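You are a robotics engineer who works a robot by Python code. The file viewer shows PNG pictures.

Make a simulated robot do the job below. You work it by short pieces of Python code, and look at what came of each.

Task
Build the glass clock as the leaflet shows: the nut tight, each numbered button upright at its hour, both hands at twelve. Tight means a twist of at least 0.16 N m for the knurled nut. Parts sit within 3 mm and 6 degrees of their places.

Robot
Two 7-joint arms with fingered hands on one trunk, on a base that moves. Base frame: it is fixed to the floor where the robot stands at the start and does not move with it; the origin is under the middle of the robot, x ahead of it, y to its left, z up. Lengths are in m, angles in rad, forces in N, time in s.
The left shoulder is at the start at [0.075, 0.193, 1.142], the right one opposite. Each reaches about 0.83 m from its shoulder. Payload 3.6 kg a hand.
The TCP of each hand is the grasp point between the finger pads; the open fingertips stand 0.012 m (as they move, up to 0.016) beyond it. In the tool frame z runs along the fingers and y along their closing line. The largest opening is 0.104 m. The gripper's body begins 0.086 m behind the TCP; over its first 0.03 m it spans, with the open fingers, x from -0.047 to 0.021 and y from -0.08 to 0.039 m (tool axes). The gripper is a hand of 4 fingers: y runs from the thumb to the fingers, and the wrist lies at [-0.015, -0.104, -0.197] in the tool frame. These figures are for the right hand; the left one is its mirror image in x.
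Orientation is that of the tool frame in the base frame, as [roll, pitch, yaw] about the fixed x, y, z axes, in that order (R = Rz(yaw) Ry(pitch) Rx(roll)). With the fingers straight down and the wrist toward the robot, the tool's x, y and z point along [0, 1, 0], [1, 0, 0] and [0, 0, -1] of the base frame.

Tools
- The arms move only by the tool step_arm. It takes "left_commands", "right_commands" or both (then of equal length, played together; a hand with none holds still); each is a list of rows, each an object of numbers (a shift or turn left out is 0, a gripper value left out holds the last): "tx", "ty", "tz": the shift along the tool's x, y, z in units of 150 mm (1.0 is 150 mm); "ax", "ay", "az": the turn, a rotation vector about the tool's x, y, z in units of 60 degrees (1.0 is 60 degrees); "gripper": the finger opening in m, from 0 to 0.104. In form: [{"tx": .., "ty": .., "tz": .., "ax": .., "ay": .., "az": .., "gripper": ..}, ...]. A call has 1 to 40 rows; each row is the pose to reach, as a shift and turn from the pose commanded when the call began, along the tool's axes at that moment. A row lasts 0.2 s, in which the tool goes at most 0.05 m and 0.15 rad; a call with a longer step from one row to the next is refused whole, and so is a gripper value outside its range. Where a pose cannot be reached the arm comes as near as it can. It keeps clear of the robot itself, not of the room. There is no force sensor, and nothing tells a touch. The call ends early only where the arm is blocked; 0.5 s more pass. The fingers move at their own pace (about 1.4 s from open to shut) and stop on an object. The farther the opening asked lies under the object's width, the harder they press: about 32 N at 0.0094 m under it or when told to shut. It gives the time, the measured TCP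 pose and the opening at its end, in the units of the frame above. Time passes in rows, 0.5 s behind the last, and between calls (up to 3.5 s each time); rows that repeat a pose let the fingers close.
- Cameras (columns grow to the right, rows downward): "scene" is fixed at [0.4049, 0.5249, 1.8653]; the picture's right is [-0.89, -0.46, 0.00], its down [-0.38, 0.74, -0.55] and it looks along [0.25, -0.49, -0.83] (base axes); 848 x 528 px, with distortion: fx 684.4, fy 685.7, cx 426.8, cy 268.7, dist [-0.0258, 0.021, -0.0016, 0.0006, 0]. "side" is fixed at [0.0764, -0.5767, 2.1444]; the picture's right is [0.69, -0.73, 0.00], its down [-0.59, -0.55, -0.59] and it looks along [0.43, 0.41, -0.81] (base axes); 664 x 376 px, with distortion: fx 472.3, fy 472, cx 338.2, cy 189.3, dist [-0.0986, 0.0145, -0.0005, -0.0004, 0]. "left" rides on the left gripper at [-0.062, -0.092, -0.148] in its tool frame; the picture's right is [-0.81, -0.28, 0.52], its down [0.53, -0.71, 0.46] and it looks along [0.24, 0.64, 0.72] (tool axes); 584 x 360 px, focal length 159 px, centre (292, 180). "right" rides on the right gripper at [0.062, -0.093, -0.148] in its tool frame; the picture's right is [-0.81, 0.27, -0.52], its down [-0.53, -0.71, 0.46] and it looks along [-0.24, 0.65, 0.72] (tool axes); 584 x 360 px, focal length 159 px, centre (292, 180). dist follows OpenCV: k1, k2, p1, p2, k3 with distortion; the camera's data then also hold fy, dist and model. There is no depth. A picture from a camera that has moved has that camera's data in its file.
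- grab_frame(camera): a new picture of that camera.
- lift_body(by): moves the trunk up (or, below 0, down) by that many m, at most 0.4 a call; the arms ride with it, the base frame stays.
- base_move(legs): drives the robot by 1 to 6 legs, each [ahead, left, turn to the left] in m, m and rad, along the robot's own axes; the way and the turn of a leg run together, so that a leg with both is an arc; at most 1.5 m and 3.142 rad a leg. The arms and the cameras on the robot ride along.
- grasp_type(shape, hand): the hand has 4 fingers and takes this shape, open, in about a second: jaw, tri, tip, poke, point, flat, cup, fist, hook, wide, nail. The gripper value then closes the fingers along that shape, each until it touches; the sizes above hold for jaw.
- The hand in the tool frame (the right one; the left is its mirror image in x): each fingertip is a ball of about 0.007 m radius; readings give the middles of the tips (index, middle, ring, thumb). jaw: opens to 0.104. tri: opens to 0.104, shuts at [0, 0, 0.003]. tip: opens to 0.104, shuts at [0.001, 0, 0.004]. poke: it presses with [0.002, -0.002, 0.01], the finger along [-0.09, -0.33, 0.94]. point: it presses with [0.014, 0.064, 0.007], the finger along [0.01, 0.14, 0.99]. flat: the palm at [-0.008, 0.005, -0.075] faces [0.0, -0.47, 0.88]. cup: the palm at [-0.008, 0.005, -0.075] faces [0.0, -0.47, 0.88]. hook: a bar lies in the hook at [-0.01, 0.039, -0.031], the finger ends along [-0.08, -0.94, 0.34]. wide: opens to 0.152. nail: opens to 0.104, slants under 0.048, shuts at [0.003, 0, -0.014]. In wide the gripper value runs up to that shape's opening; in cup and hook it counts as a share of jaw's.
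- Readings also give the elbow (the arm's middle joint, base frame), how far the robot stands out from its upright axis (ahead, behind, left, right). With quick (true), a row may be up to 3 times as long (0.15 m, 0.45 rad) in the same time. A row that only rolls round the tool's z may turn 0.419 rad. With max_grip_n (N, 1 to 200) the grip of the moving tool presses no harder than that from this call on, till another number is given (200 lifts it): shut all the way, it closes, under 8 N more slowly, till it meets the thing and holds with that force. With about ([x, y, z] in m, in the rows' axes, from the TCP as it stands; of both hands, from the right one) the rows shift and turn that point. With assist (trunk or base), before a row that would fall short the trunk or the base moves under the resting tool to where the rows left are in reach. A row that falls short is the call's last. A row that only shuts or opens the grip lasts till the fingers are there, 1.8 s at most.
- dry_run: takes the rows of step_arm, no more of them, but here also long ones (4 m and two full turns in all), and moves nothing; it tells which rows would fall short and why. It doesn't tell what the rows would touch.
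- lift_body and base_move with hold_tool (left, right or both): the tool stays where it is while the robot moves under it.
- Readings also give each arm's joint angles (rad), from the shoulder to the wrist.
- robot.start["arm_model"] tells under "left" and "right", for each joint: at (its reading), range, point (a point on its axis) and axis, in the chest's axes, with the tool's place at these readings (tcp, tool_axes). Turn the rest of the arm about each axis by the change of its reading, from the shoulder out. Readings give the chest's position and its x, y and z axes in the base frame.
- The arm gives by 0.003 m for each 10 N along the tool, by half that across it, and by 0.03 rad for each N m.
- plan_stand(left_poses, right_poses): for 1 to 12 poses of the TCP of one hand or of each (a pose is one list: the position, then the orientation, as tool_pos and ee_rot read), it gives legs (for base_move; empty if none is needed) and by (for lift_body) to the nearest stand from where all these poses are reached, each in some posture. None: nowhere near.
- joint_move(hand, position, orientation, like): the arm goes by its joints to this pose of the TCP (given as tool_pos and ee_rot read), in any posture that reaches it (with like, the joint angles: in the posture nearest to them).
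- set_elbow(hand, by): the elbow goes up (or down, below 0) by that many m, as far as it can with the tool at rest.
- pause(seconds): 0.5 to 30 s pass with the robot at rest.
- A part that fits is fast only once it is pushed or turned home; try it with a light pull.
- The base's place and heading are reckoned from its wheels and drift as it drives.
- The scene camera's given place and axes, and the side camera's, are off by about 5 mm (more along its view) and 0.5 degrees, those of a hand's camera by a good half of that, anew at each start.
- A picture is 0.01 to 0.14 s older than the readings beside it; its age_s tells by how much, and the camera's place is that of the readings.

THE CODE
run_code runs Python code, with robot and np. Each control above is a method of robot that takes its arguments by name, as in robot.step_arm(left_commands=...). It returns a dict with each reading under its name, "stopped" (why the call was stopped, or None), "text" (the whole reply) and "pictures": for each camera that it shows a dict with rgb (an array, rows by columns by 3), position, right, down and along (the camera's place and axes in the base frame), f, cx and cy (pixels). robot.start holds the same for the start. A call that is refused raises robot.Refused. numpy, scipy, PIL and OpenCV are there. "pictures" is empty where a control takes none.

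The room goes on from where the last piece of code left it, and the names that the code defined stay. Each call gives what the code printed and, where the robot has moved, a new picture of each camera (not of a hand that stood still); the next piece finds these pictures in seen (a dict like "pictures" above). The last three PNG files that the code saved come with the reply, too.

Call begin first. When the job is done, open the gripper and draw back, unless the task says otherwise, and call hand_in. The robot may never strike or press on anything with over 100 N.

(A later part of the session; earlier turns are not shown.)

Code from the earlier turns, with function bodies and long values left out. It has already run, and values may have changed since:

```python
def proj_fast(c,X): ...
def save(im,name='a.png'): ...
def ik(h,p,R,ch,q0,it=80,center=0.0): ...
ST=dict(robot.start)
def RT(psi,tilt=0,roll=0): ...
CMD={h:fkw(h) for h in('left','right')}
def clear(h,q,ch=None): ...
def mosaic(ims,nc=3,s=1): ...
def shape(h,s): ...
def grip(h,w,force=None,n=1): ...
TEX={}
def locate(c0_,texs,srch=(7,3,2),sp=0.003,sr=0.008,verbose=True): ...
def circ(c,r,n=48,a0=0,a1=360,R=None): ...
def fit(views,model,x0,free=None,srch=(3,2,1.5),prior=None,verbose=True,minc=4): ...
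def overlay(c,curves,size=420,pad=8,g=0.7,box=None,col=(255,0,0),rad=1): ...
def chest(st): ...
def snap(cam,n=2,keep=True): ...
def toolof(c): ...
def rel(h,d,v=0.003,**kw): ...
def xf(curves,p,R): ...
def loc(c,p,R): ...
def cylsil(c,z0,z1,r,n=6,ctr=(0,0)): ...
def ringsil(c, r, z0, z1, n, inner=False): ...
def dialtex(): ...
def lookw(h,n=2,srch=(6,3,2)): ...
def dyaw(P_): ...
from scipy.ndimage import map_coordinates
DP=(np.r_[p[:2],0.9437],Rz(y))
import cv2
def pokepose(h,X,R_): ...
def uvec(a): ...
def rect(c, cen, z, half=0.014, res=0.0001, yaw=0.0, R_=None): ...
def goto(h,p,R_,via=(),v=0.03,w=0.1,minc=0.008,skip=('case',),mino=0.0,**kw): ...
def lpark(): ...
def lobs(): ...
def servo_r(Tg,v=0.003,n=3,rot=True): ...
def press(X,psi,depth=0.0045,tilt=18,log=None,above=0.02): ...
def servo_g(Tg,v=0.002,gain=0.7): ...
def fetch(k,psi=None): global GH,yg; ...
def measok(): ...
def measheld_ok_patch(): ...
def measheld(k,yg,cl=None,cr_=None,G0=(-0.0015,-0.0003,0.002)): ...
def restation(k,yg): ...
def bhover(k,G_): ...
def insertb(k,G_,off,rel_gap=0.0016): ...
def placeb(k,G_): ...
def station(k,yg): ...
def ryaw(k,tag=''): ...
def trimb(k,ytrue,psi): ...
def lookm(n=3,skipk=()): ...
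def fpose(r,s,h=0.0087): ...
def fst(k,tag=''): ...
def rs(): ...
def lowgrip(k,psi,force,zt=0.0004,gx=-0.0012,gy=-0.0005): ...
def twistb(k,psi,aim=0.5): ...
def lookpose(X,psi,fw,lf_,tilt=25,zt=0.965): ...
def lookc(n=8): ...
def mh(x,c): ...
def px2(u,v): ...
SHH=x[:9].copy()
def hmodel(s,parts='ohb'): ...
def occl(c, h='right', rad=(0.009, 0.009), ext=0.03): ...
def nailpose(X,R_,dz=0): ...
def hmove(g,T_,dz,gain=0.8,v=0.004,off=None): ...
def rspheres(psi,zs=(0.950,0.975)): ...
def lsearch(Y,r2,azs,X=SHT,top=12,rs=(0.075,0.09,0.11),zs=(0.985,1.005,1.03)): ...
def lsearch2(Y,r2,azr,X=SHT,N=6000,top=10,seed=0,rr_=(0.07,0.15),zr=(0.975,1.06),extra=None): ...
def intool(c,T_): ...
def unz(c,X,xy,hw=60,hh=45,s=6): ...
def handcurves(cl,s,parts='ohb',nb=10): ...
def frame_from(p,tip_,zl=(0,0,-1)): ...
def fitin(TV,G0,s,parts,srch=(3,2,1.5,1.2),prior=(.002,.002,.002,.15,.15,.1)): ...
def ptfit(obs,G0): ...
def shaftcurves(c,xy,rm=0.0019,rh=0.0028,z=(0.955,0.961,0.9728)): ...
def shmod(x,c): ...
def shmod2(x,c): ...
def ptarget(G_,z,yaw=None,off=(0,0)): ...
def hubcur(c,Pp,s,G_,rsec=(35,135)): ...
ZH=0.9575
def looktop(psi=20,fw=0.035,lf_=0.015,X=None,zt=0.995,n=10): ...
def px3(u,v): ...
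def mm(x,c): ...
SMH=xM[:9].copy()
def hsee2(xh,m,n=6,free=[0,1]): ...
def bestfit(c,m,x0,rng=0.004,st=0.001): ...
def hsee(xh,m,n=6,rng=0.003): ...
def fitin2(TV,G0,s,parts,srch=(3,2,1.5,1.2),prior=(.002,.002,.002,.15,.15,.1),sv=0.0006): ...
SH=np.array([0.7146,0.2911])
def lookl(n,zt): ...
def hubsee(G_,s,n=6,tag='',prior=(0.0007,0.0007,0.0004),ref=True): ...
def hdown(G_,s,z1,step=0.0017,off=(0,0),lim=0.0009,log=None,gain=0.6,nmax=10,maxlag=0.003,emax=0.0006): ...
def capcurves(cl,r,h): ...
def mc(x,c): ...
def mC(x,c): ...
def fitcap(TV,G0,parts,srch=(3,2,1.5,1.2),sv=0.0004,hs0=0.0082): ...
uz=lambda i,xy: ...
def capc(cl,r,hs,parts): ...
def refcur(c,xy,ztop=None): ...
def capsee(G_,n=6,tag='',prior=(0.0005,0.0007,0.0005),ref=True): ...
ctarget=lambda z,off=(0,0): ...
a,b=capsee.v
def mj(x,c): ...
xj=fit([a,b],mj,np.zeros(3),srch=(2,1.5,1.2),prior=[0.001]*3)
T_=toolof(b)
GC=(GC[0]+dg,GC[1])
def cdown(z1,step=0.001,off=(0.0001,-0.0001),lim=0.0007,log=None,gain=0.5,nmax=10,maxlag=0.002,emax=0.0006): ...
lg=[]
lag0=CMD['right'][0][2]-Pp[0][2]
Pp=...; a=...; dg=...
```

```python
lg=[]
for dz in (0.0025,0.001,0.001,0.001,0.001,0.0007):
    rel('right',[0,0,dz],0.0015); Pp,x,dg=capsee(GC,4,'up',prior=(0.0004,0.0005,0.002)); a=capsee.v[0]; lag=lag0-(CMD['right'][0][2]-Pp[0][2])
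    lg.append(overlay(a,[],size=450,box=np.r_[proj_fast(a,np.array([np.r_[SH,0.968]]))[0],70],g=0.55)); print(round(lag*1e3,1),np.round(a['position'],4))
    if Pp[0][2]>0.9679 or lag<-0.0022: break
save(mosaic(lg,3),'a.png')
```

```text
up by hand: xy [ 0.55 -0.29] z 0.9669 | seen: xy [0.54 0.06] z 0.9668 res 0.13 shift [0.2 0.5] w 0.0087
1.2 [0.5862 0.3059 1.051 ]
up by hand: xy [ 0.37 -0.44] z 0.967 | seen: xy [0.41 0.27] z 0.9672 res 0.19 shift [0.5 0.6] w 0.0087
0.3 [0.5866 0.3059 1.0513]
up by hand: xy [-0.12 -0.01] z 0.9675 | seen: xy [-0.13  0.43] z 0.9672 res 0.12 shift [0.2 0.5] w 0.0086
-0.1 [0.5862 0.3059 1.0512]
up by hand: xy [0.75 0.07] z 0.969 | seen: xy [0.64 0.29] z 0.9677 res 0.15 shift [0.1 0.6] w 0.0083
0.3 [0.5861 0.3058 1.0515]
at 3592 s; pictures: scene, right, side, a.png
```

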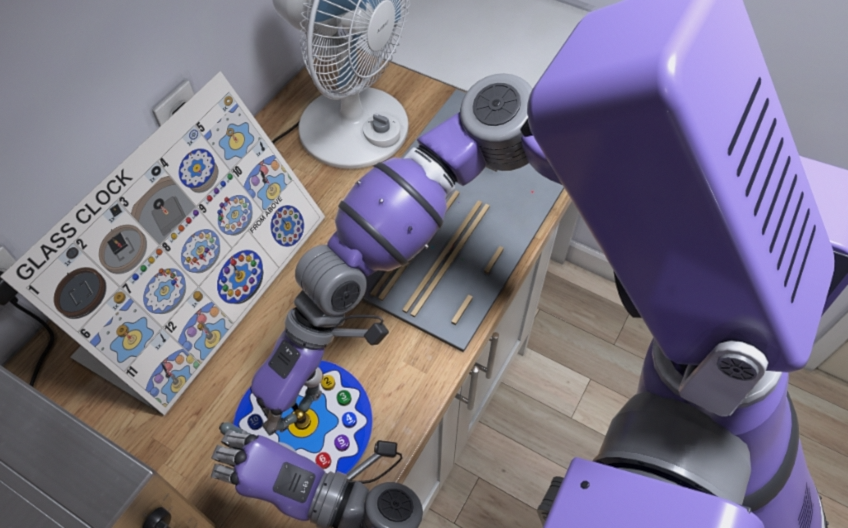

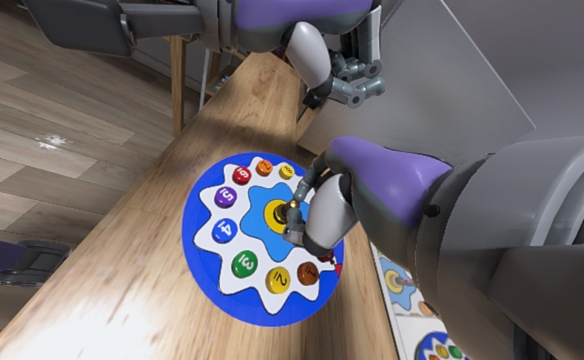

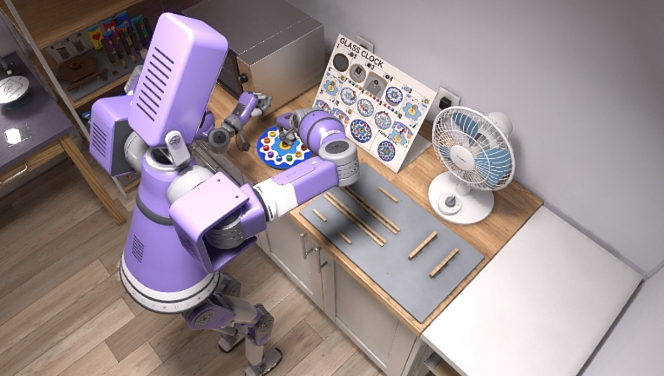

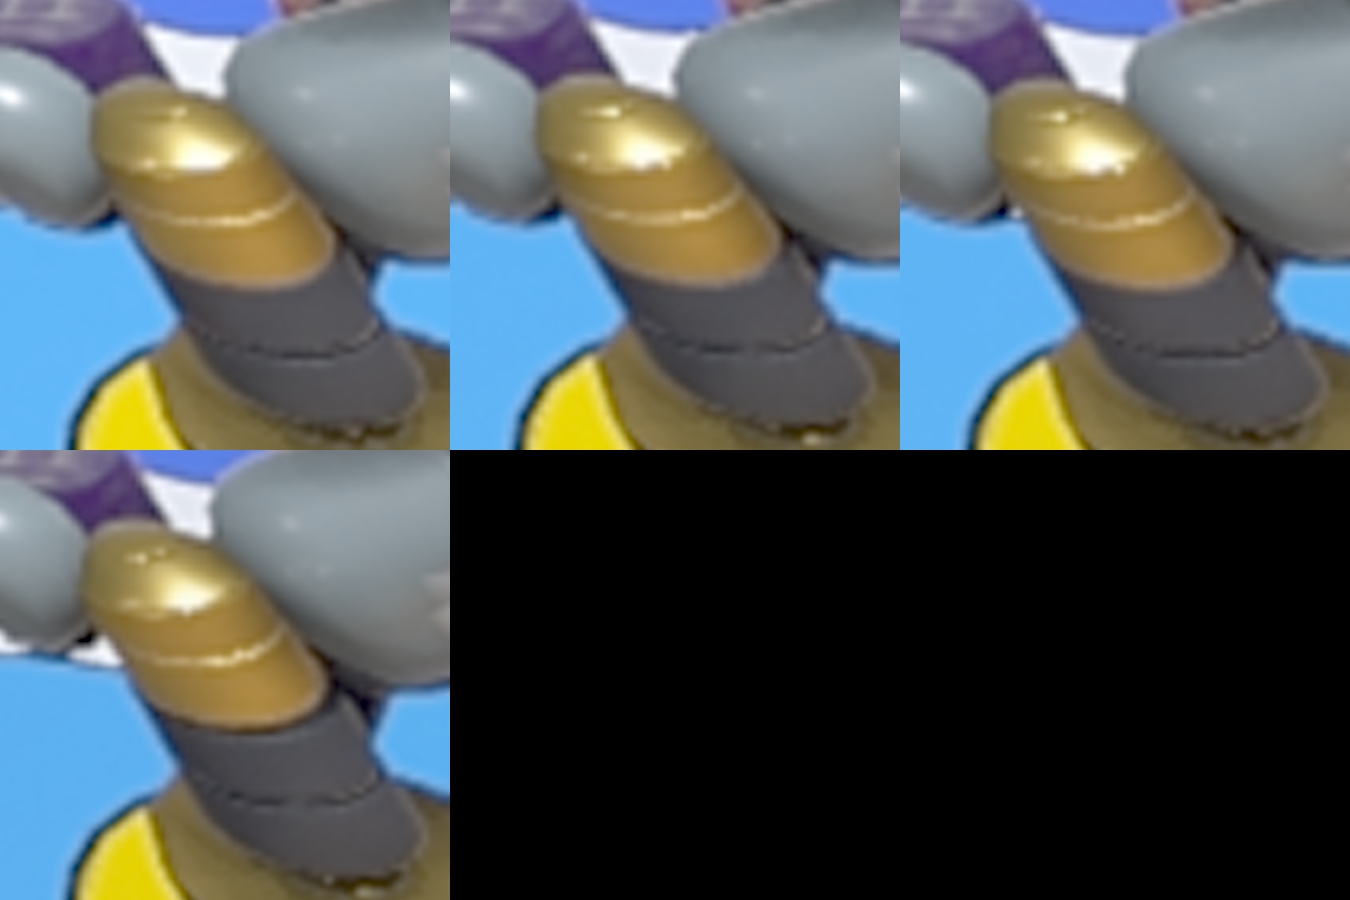

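```python
rel('right',[0,0,-0.0035],0.0015); Pp,x,dg=capsee(GC,4,'down',prior=(0.0004,0.0005,0.002))
rel('right',[0,0,0.001],0.0015); grip('right',0.024,n=6); rel('right',[0,0,0.014],0.004); rel('right',[0,0,0.022],0.01)
def capfree(tag='',n=8):
    a,sh=lookl(n,None); m=lambda x,c:xf(capc(loc(c,x[:3],np.eye(3)),0.00636,0.0082,'bS'),x[:3],np.eye(3))
    x=fit([a],m,np.r_[SH,0.967],srch=(3,2,1.2),prior=[0.0001,0.0005,0.002],verbose=False); print(tag,'cap xy',np.round((x[:2]-SH)*1e3,2),'z',round(x[2],5),'res',round(fit.res,2))
    return x,overlay(a,[],size=600,box=np.r_[proj_fast(a,np.array([np.r_[SH,0.969]]))[0],76],g=0.55),a
xcap,im0,a=capfree('released')
save(np.hstack([im0,overlay(a,[circ(np.r_[SH,z],0.0004,4) for z in (0.975,0.976,0.977,0.978,0.979)]+[circ(np.r_[SH,0.975],0.00636,40)],size=600,box=np.r_[proj_fast(a,np.array([np.r_[SH,0.973]]))[0],46])]),'a.png')
shape('right','poke')
ch=chest(ST)
for psi in (45,60,70):
    P__=pokepose('right',np.r_[SH,0.984],RT(psi,18)); q,e,m=ik('right',*P__,ch,np.array(ST['right_joint angles']),it=80,center=0.05); print(psi,np.round(q,2),e,m,clear('right',q,ch))
```

```text
down by hand: xy [ 0.35 -0.45] z 0.9669 | seen: xy [0.33 0.43] z 0.9673 res 0.19 shift [0.4 0.4] w 0.0084
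released cap xy [-0.    0.17] z 0.96729 res 0.2
45 [ 1.49  0.42 -1.65  1.92  0.38 -0.86  1.1 ] 1.4153832469334784e-07 0.5953247830169783 ((0.035, 'case/fing'), (0.026, 'cam/cam'))
60 [ 1.56  0.46 -1.71  1.83  0.68 -0.54  0.74] 1.279745966011646e-07 0.6881068095640295 ((0.035, 'case/fing'), (0.056, 'cam/cam'))
70 [ 1.67  0.44 -1.81  1.73  1.1  -0.35  0.32] 3.288414133758656e-07 0.7514652219212465 ((0.035, 'case/fing'), (0.057, 'fing/palm'))
at 3600 s; pictures: scene, right, side, a.png
```

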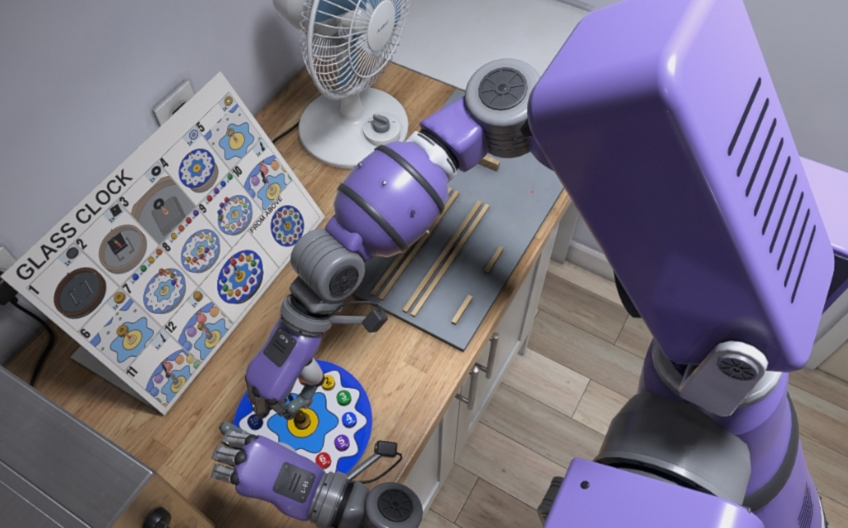

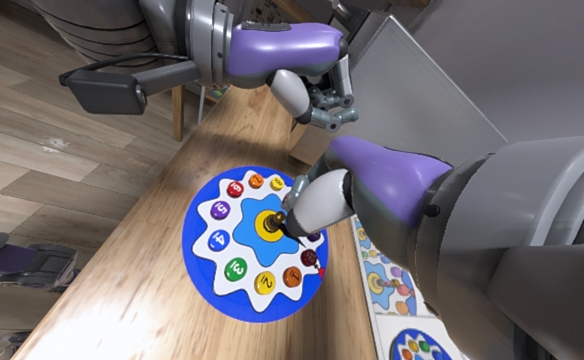

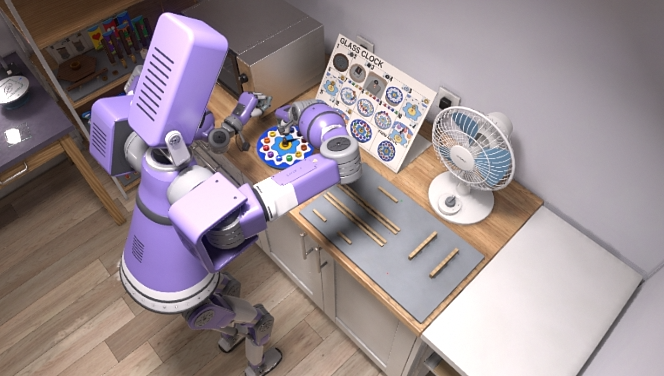

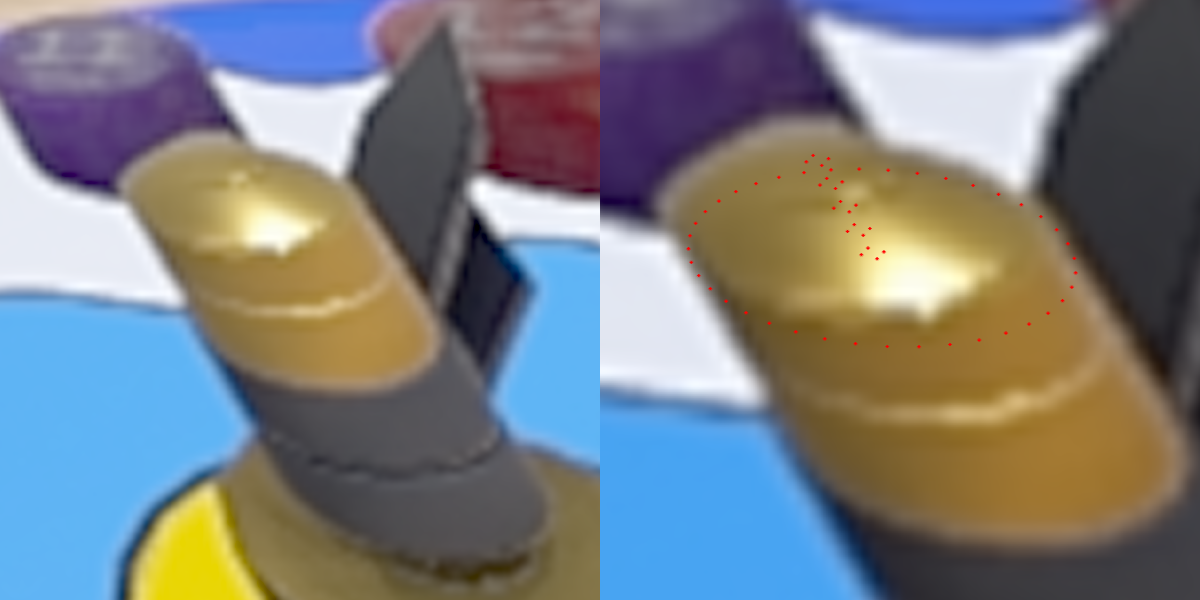

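```python
goto('right',CMD['right'][0]+[0,0,0.004],RT(60,0),v=0.01,w=0.06,mino=0.008)
lg=[]; press(np.r_[SH,0.9776],60,depth=0.0055,above=0.022,log=lg)
a=locate(lg[0],[dialtex(),TEX['leaf'],TEX['counter']],srch=(6,3,2),sp=0.002,sr=0.005,verbose=False)
xcap,im1,a1=capfree('pressed')
save(np.hstack([im0,overlay(a,[],size=600,box=np.r_[proj_fast(a,np.array([np.r_[SH,0.969]]))[0],76],g=0.55),im1]),'a.png')
```

```text
press: ball over top [-1.1 -0.4  6.5] lag [ 0.3  0.1 -5.1] [ 1.8 -1.4 -4.9]
pressed cap xy [-0.01  0.21] z 0.9673 res 0.14
at 3609 s; pictures: scene, right, side, a.png
```

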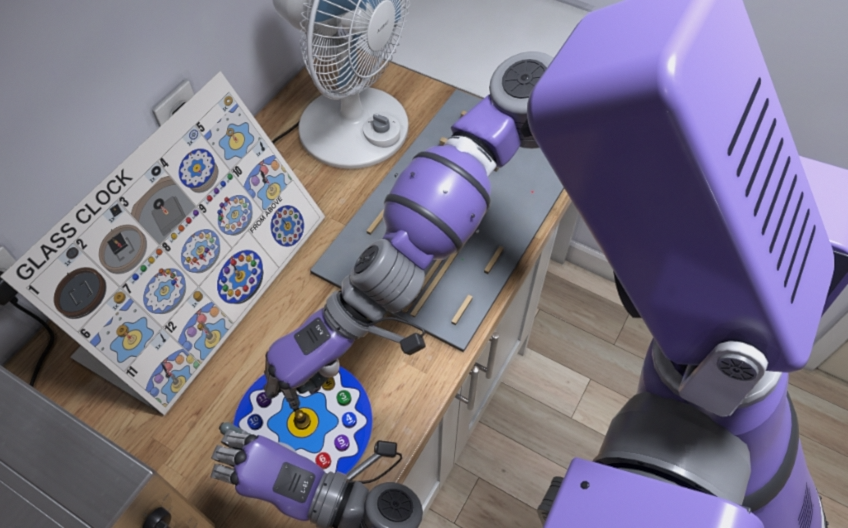

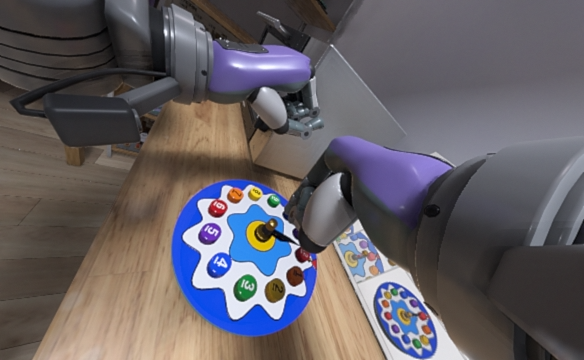

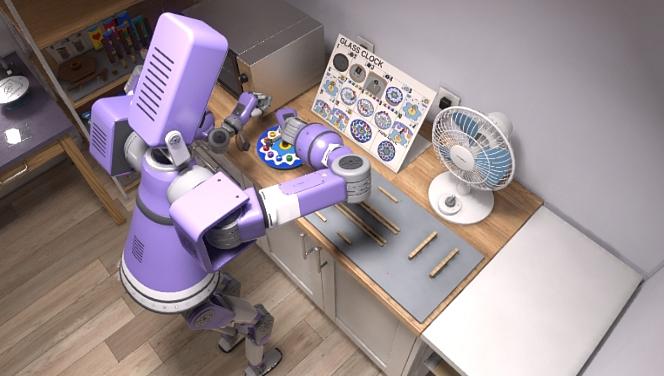

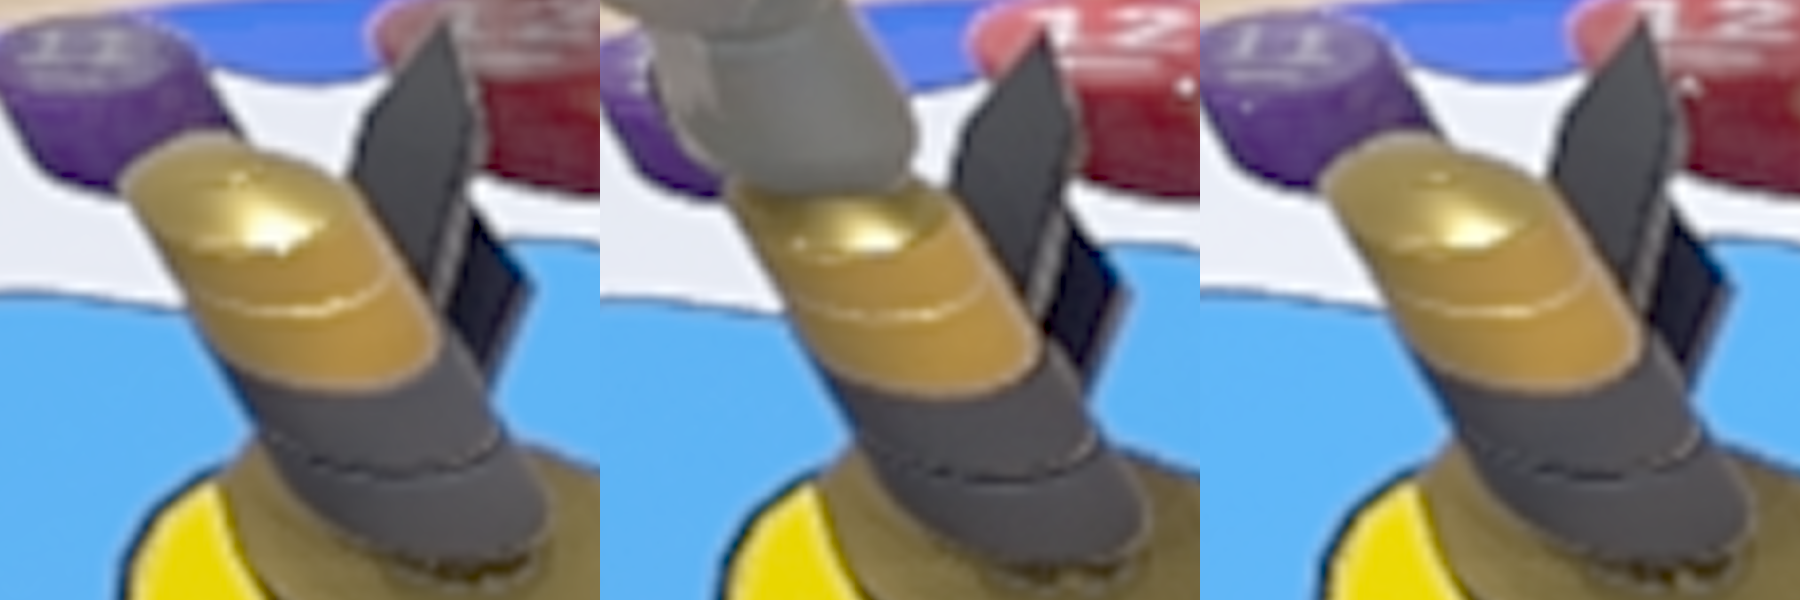

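```python
goto('right',np.r_[SH,1.005],RT(60,0),v=0.01,w=0.06,mino=0.008)
goto('right',*ptarget(GC,1.005,166),v=0.01,w=0.06,mino=0.008)
shape('right','nail'); grip('right',0.023,force=5,n=6)
GC2=(np.array([0.0028,-0.0008,-0.0065]),GC[1]); c2t=lambda z:ptarget(GC2,z,166)
servo_r(c2t(0.982),v=0.005); servo_r(c2t(0.973),v=0.003)
for it in range(4):
    servo_g(c2t(0.9673),gain=0.6); T_=toolof(lookw('right',3)); e=T_[0]-c2t(0.9673)[0]; print(np.round(e*1e3,2))
    if np.linalg.norm(e)<0.0006: break
def lview(n=6): 
    a=lookw('left',n); return a,overlay(a,[],size=450,box=np.r_[proj_fast(a,np.array([np.r_[SH,0.968]]))[0],70],g=0.55)
a,i0=lview(); grip('right',0,force=5,n=3); a,i1=lview(); print(ST['right_grip_width'])
save(np.hstack([i0,i1]),'a.png')
```

```text
[-0.19 -0.84  0.42]
[-0.16 -0.89  0.19]
[-0.74 -0.15 -0.62]
[-0.22  0.35 -0.43]
0.0077
at 3623 s; pictures: scene, right, side, a.png
```

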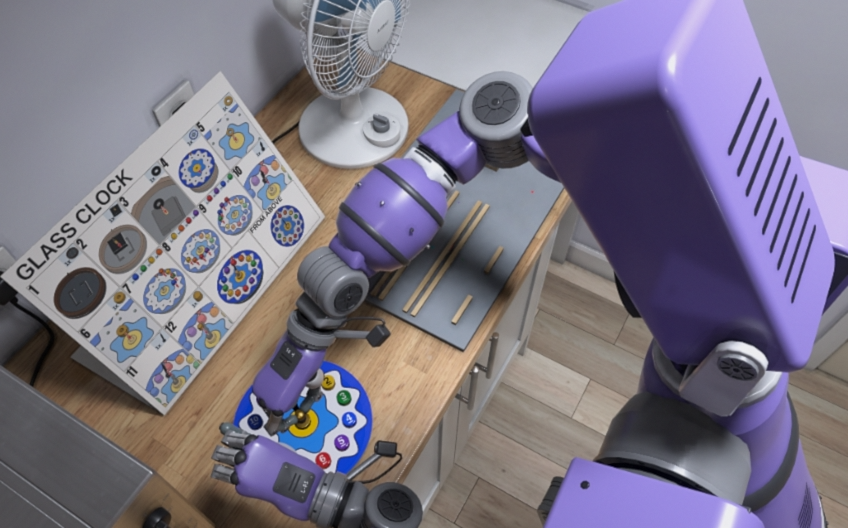

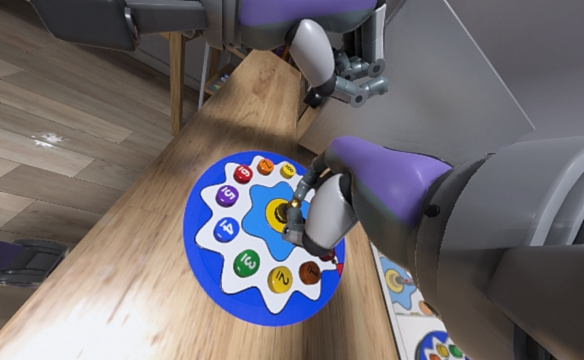

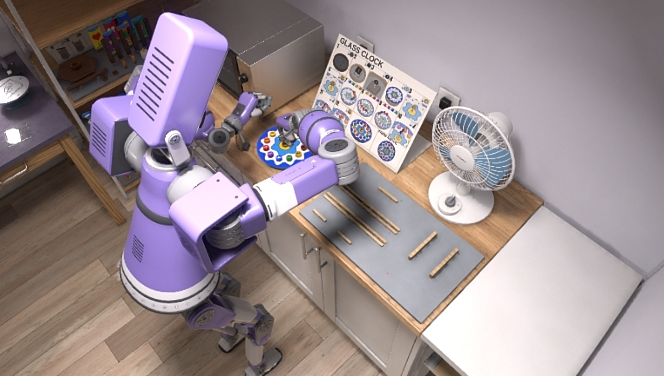

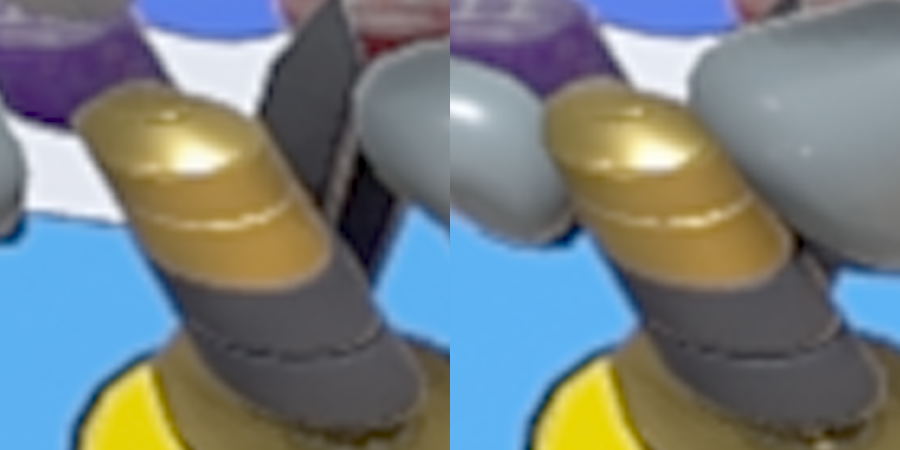

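```python
def stack(n=6):
    a=lookw('left',n)
    def m(x,c): return xf(capc(loc(c,np.r_[SH+[0,x[0]],x[1]],np.eye(3)),0.00636,0.0082,'b'),np.r_[SH+[0,x[0]],x[1]],np.eye(3))+[circ(np.r_[SH+[0,x[0]],x[2]],SHH[0],26,173-75,173+75)]
    x=fit([a],m,[-0.0003,0.9672,ZH],srch=(3,2,1.2),prior=[0.001,0.002,0.002],verbose=False)
    return x,overlay(a,[],size=450,box=np.r_[proj_fast(a,np.array([np.r_[SH,0.968]]))[0],70],g=0.55)
x,im=stack(); lg=[im]; z0=toolof(lookw('right',4))[0][2]; zf0=toolof(snap('right',1))[0][2]; C0=CMD['right'][0][2]; g0=x[1]-x[2]; print(np.round(x,5))
for i in range(7):
    rel('right',[0,0,0.0006],0.001); x,im=stack(); lg.append(im); z=toolof(lookw('right',4))[0][2]; zf=toolof(snap('right',1))[0][2]
    print('cmd',round((CMD['right'][0][2]-C0)*1e3,1),'hand',round((z-z0)*1e3,2),'fk',round((zf-zf0)*1e3,2),'cap z',round(x[1],5),'hour hub',round(x[2],5),'gap',round((x[1]-x[2]-g0)*1e3,2),ST['right_grip_width'])
    if x[1]-x[2]-g0>0.0007: break
save(mosaic(lg,4),'a.png')
```

```text
[-0.0002  0.9671  0.9573]
cmd 0.6 hand 0.48 fk 0.87 cap z 0.96714 hour hub 0.95727 gap 0.07 0.0077
cmd 1.2 hand 0.66 fk 0.98 cap z 0.96714 hour hub 0.95711 gap 0.23 0.0076
cmd 1.8 hand 0.73 fk 0.51 cap z 0.96695 hour hub 0.95702 gap 0.12 0.0076
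cmd 2.4 hand 0.73 fk 0.61 cap z 0.96697 hour hub 0.95704 gap 0.13 0.0072
cmd 3.0 hand 1.13 fk 0.26 cap z 0.96693 hour hub 0.95702 gap 0.11 0.0071
cmd 3.6 hand 1.84 fk 0.62 cap z 0.96693 hour hub 0.95703 gap 0.1 0.007
cmd 4.2 hand 2.33 fk 1.83 cap z 0.96689 hour hub 0.95693 gap 0.15 0.007
at 3625 s; pictures: scene, side, a.png
```

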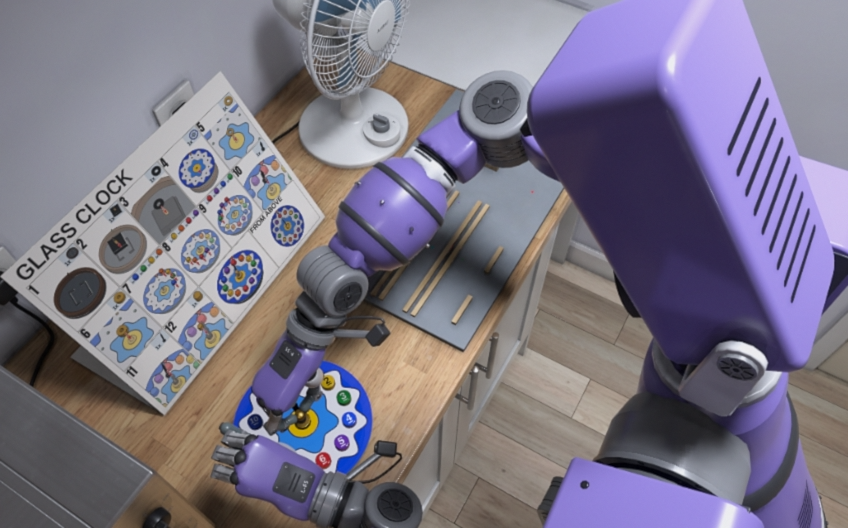

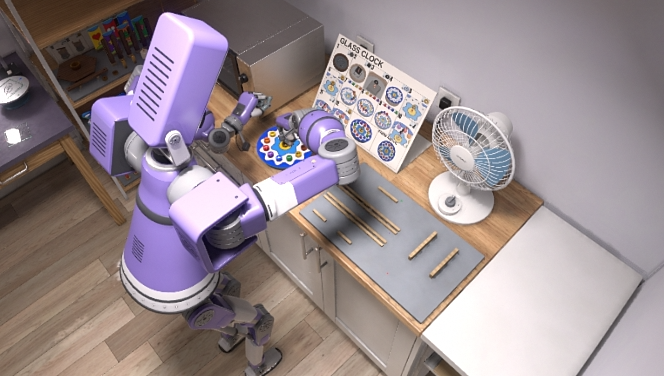

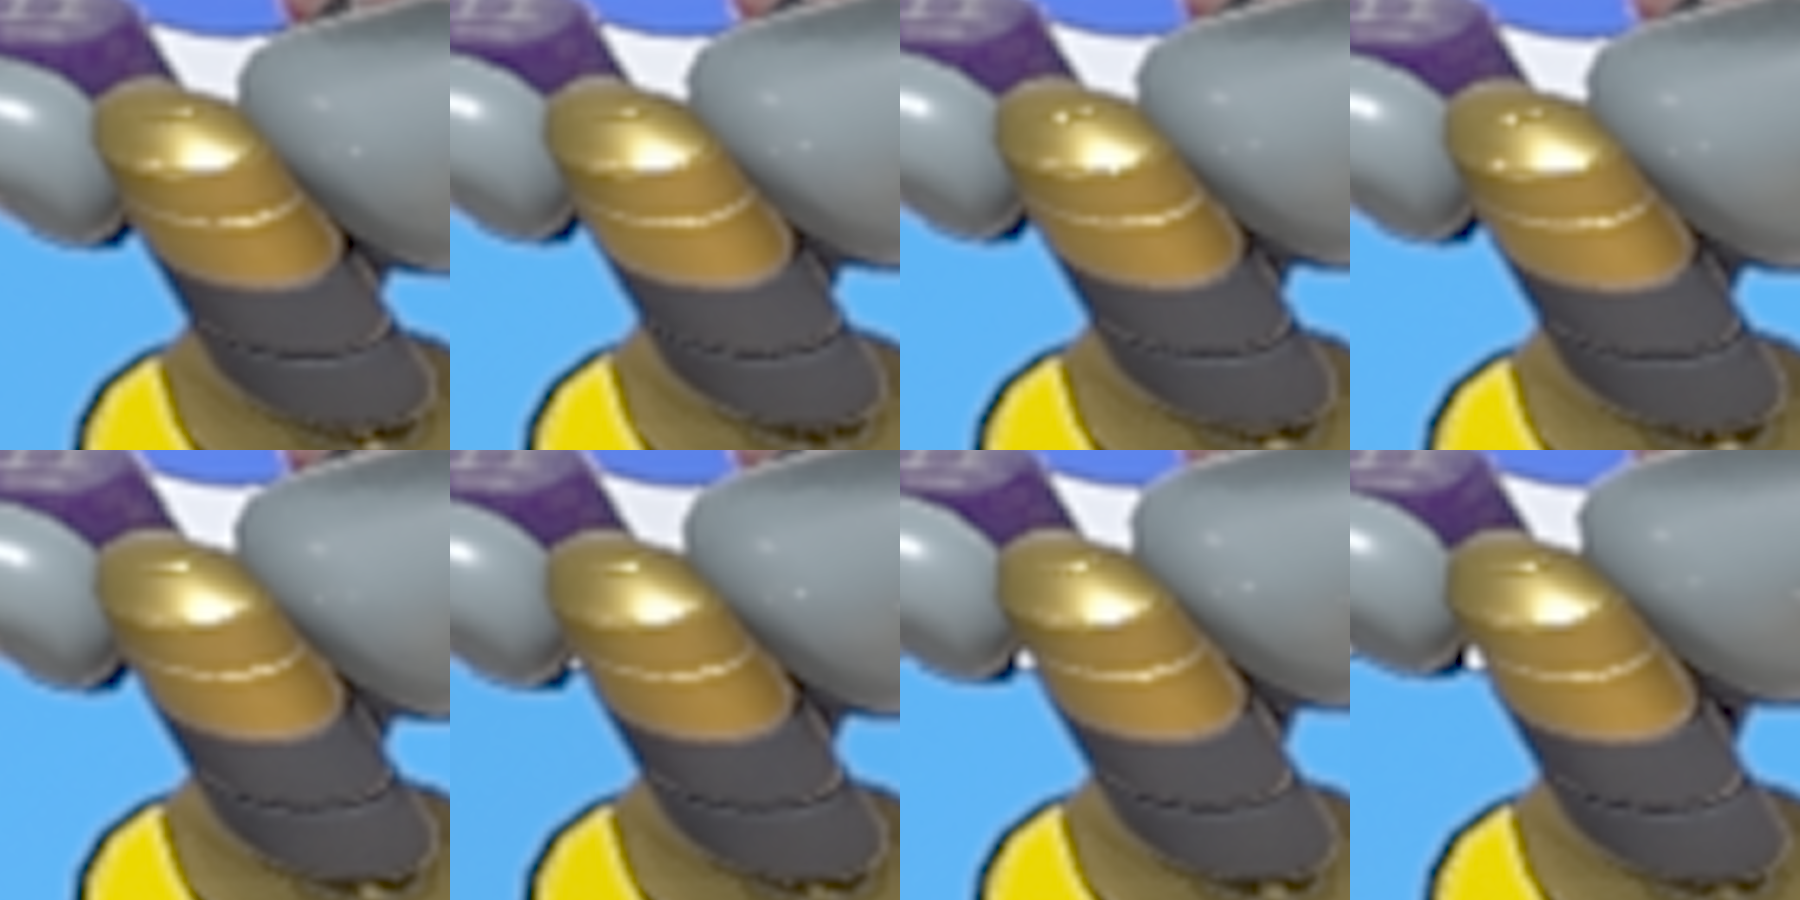

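```python
rel('right',[0,0,-0.002],0.001); grip('right',0.024,force=5,n=6)
servo_r(c2t(0.962),v=0.002)
for it in range(5):
    servo_g(c2t(0.9572),gain=0.6); T_=toolof(lookw('right',3)); e=T_[0]-c2t(0.9572)[0]; print(np.round(e*1e3,2))
    if np.linalg.norm(e)<0.0006: break
def stack2(n=10):
    a=lookw('left',n); 
    # vertical profile down the near side of the stack, averaged over the near arc
    zs=np.arange(0.9535,0.9705,0.0001); an=np.radians(np.linspace(173-35,173+35,15)); prof=[]
    for z in zs:
        X=np.c_[SH[0]+0.0069*np.cos(an),SH[1]-0.0003+0.0069*np.sin(an),np.full(len(an),z)]; uv=proj_fast(a,X)
        prof.append([map_coordinates(a['rgbf'][...,k],[uv[:,1],uv[:,0]],order=3).mean() for k in range(3)])
    prof=np.array(prof); lum=prof.mean(1); red=prof[:,0]-prof[:,2]
    def peak(f,lo,hi):
        k=np.where((zs>lo)&(zs<hi))[0]; i=k[np.argmax(f[k])]; d=f[i-1]-2*f[i]+f[i+1]; return zs[i]+(0.5*(f[i-1]-f[i+1])/d*0.0001 if d<0 else 0)
    g=np.gradient(gaussian_filter1d(red,2)); zcap=peak(g,0.965,0.9695); zlo=peak(-g,0.9555,0.960); zmid=peak(-gaussian_filter1d(lum,1),0.9605,0.9645)
    return np.array([zlo,zmid,zcap]),overlay(a,[],size=450,box=np.r_[proj_fast(a,np.array([np.r_[SH,0.964]]))[0],64],g=0.55),prof
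from scipy.ndimage import gaussian_filter1d
z_,i0,p0=stack2(); print(np.round(z_,5)); grip('right',0,force=5,n=3); z1_,i1,p1=stack2(); print(np.round(z1_,5),ST['right_grip_width'])
save(np.hstack([i0,i1]),'a.png')
```

```text
[-0.48 -0.17 -0.64]
[ 0.33 -0.36 -0.56]
[0.87 0.1  0.43]
[ 0.38 -0.09  0.5 ]
[-0.21 -0.16  0.18]
[0.9573 0.9625 0.968 ]
[0.9573 0.9626 0.968 ] 0.0079
at 3634 s; pictures: scene, right, side, a.png
```

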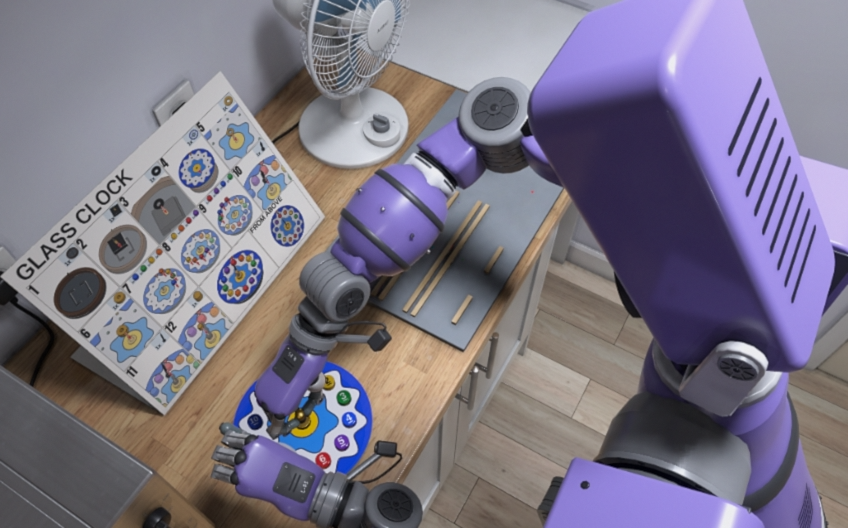

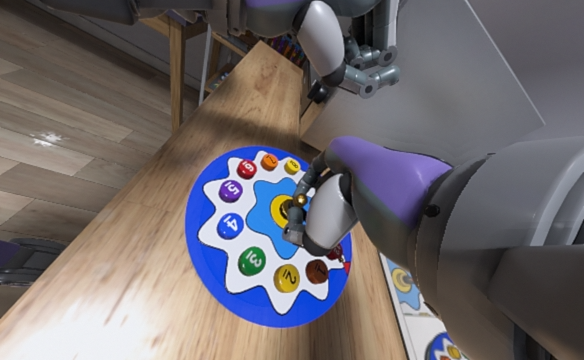

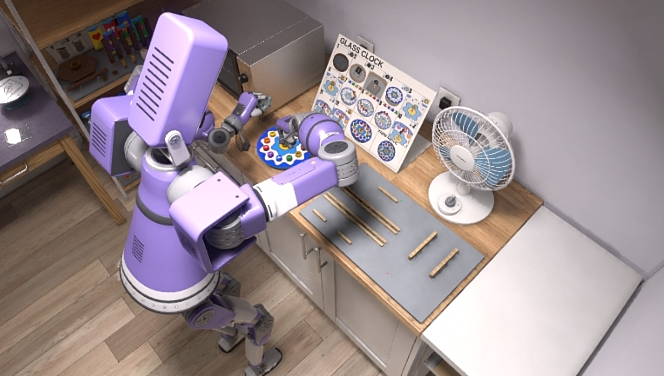

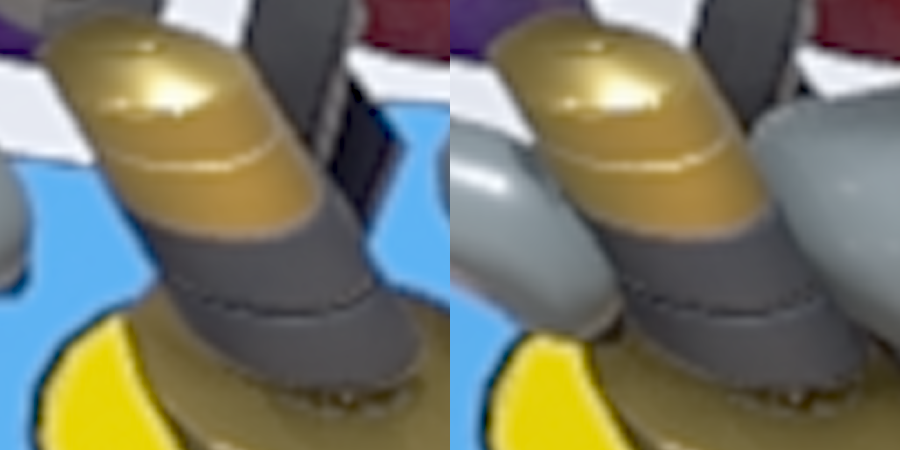

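```python
lg=[i1]; z0=toolof(lookw('right',4))[0][2]; C0=CMD['right'][0][2]; PR=[p1]
for i in range(7):
    rel('right',[0,0,0.0007],0.001); z_,im,p_=stack2(); lg.append(im); PR.append(p_); z=toolof(lookw('right',4))[0][2]
    print('cmd',round((CMD['right'][0][2]-C0)*1e3,1),'hand',round((z-z0)*1e3,2),'edges',np.round((z_-z1_)*1e3,2),'seam depth',round(np.median(p_.mean(1)[60:130])-p_.mean(1)[70:110].min(),1),ST['right_grip_width'])
    if (z_-z1_).max()>0.0008: break
save(mosaic(lg,4),'a.png')
```

```text
cmd 0.7 hand 0.25 edges [0.17 0.16 0.1 ] seam depth 7.2 0.0077
cmd 1.4 hand 0.64 edges [-1.85  0.09  0.11] seam depth 8.2 0.0076
cmd 2.1 hand 1.02 edges [0.15 0.13 0.12] seam depth 8.8 0.0075
cmd 2.8 hand 2.37 edges [-1.72  0.17  0.12] seam depth 8.6 0.0075
cmd 3.5 hand 2.49 edges [0.27 0.13 0.13] seam depth 8.3 0.0074
cmd 4.2 hand 2.71 edges [0.25 0.17 0.11] seam depth 8.6 0.0072
cmd 4.9 hand 3.1 edges [0.21 0.13 0.13] seam depth 8.4 0.0072
at 3637 s; pictures: scene, right, side, a.png
```

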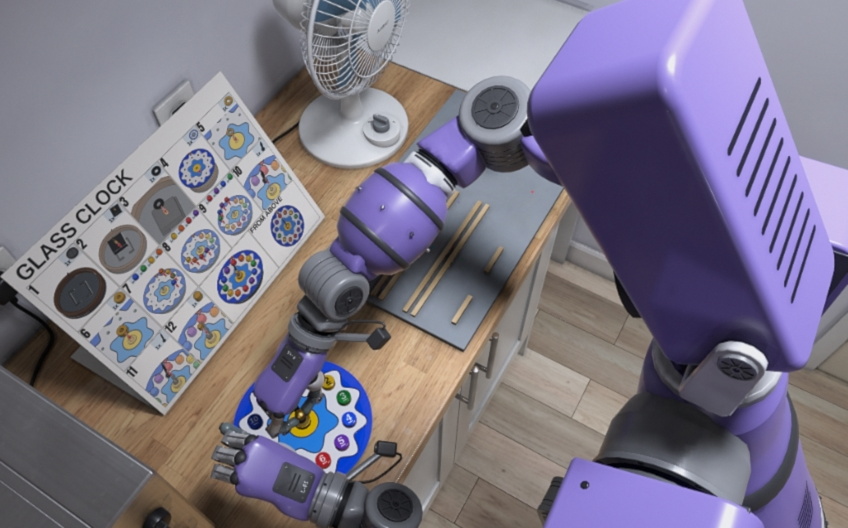

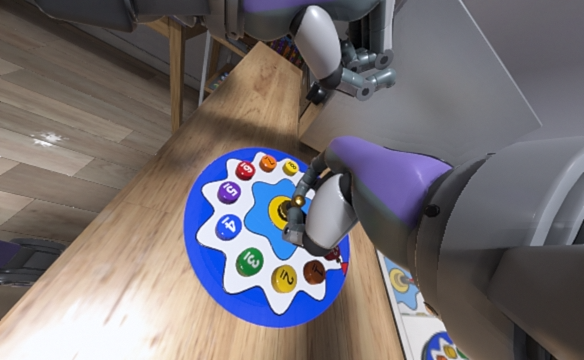

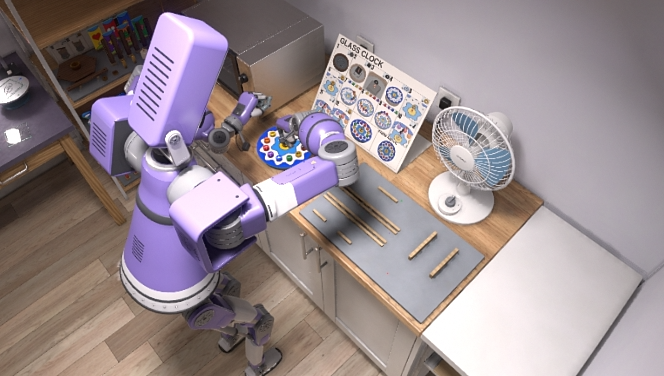

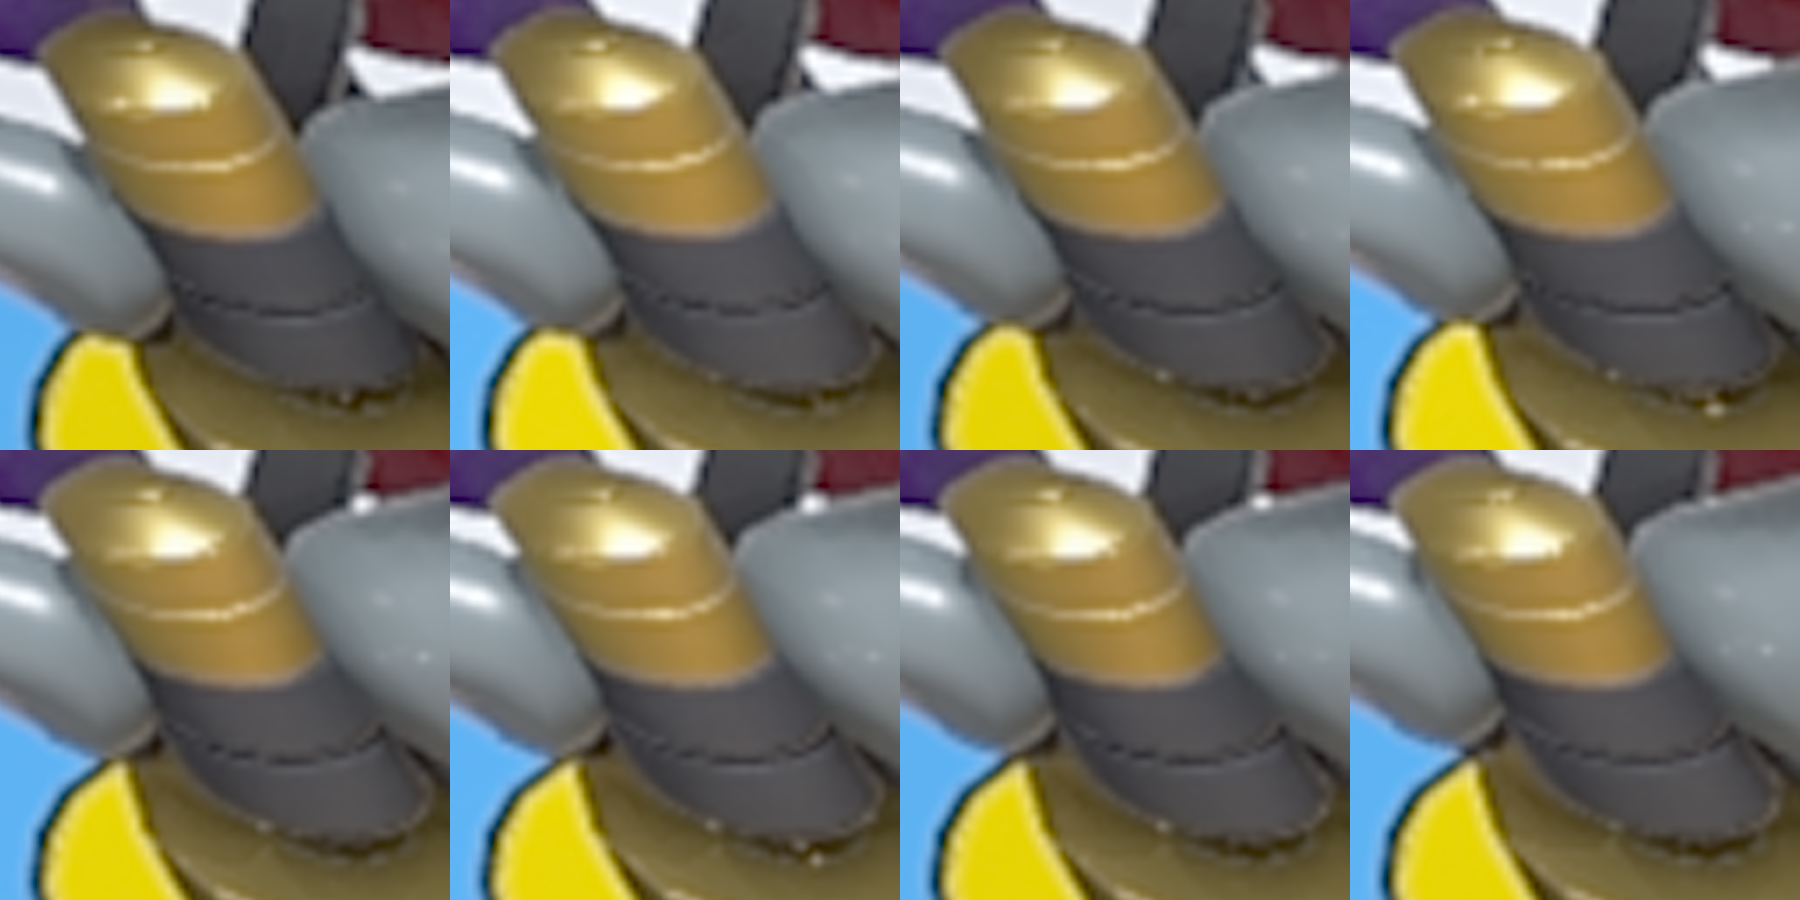

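```python
rel('right',[0,0,-0.0018],0.001); grip('right',0.028,force=5,n=7); rel('right',[0,0,0.02],0.004); rel('right',[0,0,0.03],0.01)
xcap,im1,a1=capfree('final')
lpark()
goto('right',np.r_[SH+[0.02,0],1.015],RT(30,0),v=0.02)
c=looktop(25,fw=0.05,lf_=0.02,zt=1.0)
mB=hmodel(SMH,'b'); xm=fit([c],mB,np.r_[0.7148,0.2906,0.962,dyaw(DP)*1e-3],srch=(4,3,2,1.2),prior=[0.0003,0.0003,0.0003,0.006]); print('minute yaw err',xm[3]*1e3-dyaw(DP))
s0=robot.start['pictures']['scene']['rgb']; s1=snap('scene',6)
save(np.vstack([s0,s1['rgb']]),'b.png')
save(np.hstack([im1,cv2.resize(np.clip(rect(c,DP[0][:2]+0.03*uvec(dyaw(DP))[:2],0.963,0.07,0.0002,dyaw(DP)),0,255).astype(np.uint8),(600,600))]),'a.png')
```

```text
final cap xy [-0.01  0.11] z 0.96725 res 0.14
fit [0.71494, 0.2907, 0.96213, -0.03216] sd(mm) [0.2  0.14 0.27 0.15] res 0.12 n 38
minute yaw err -0.977743352721923
at 3650 s; pictures: scene, right, left, side, b.png, a.png
```

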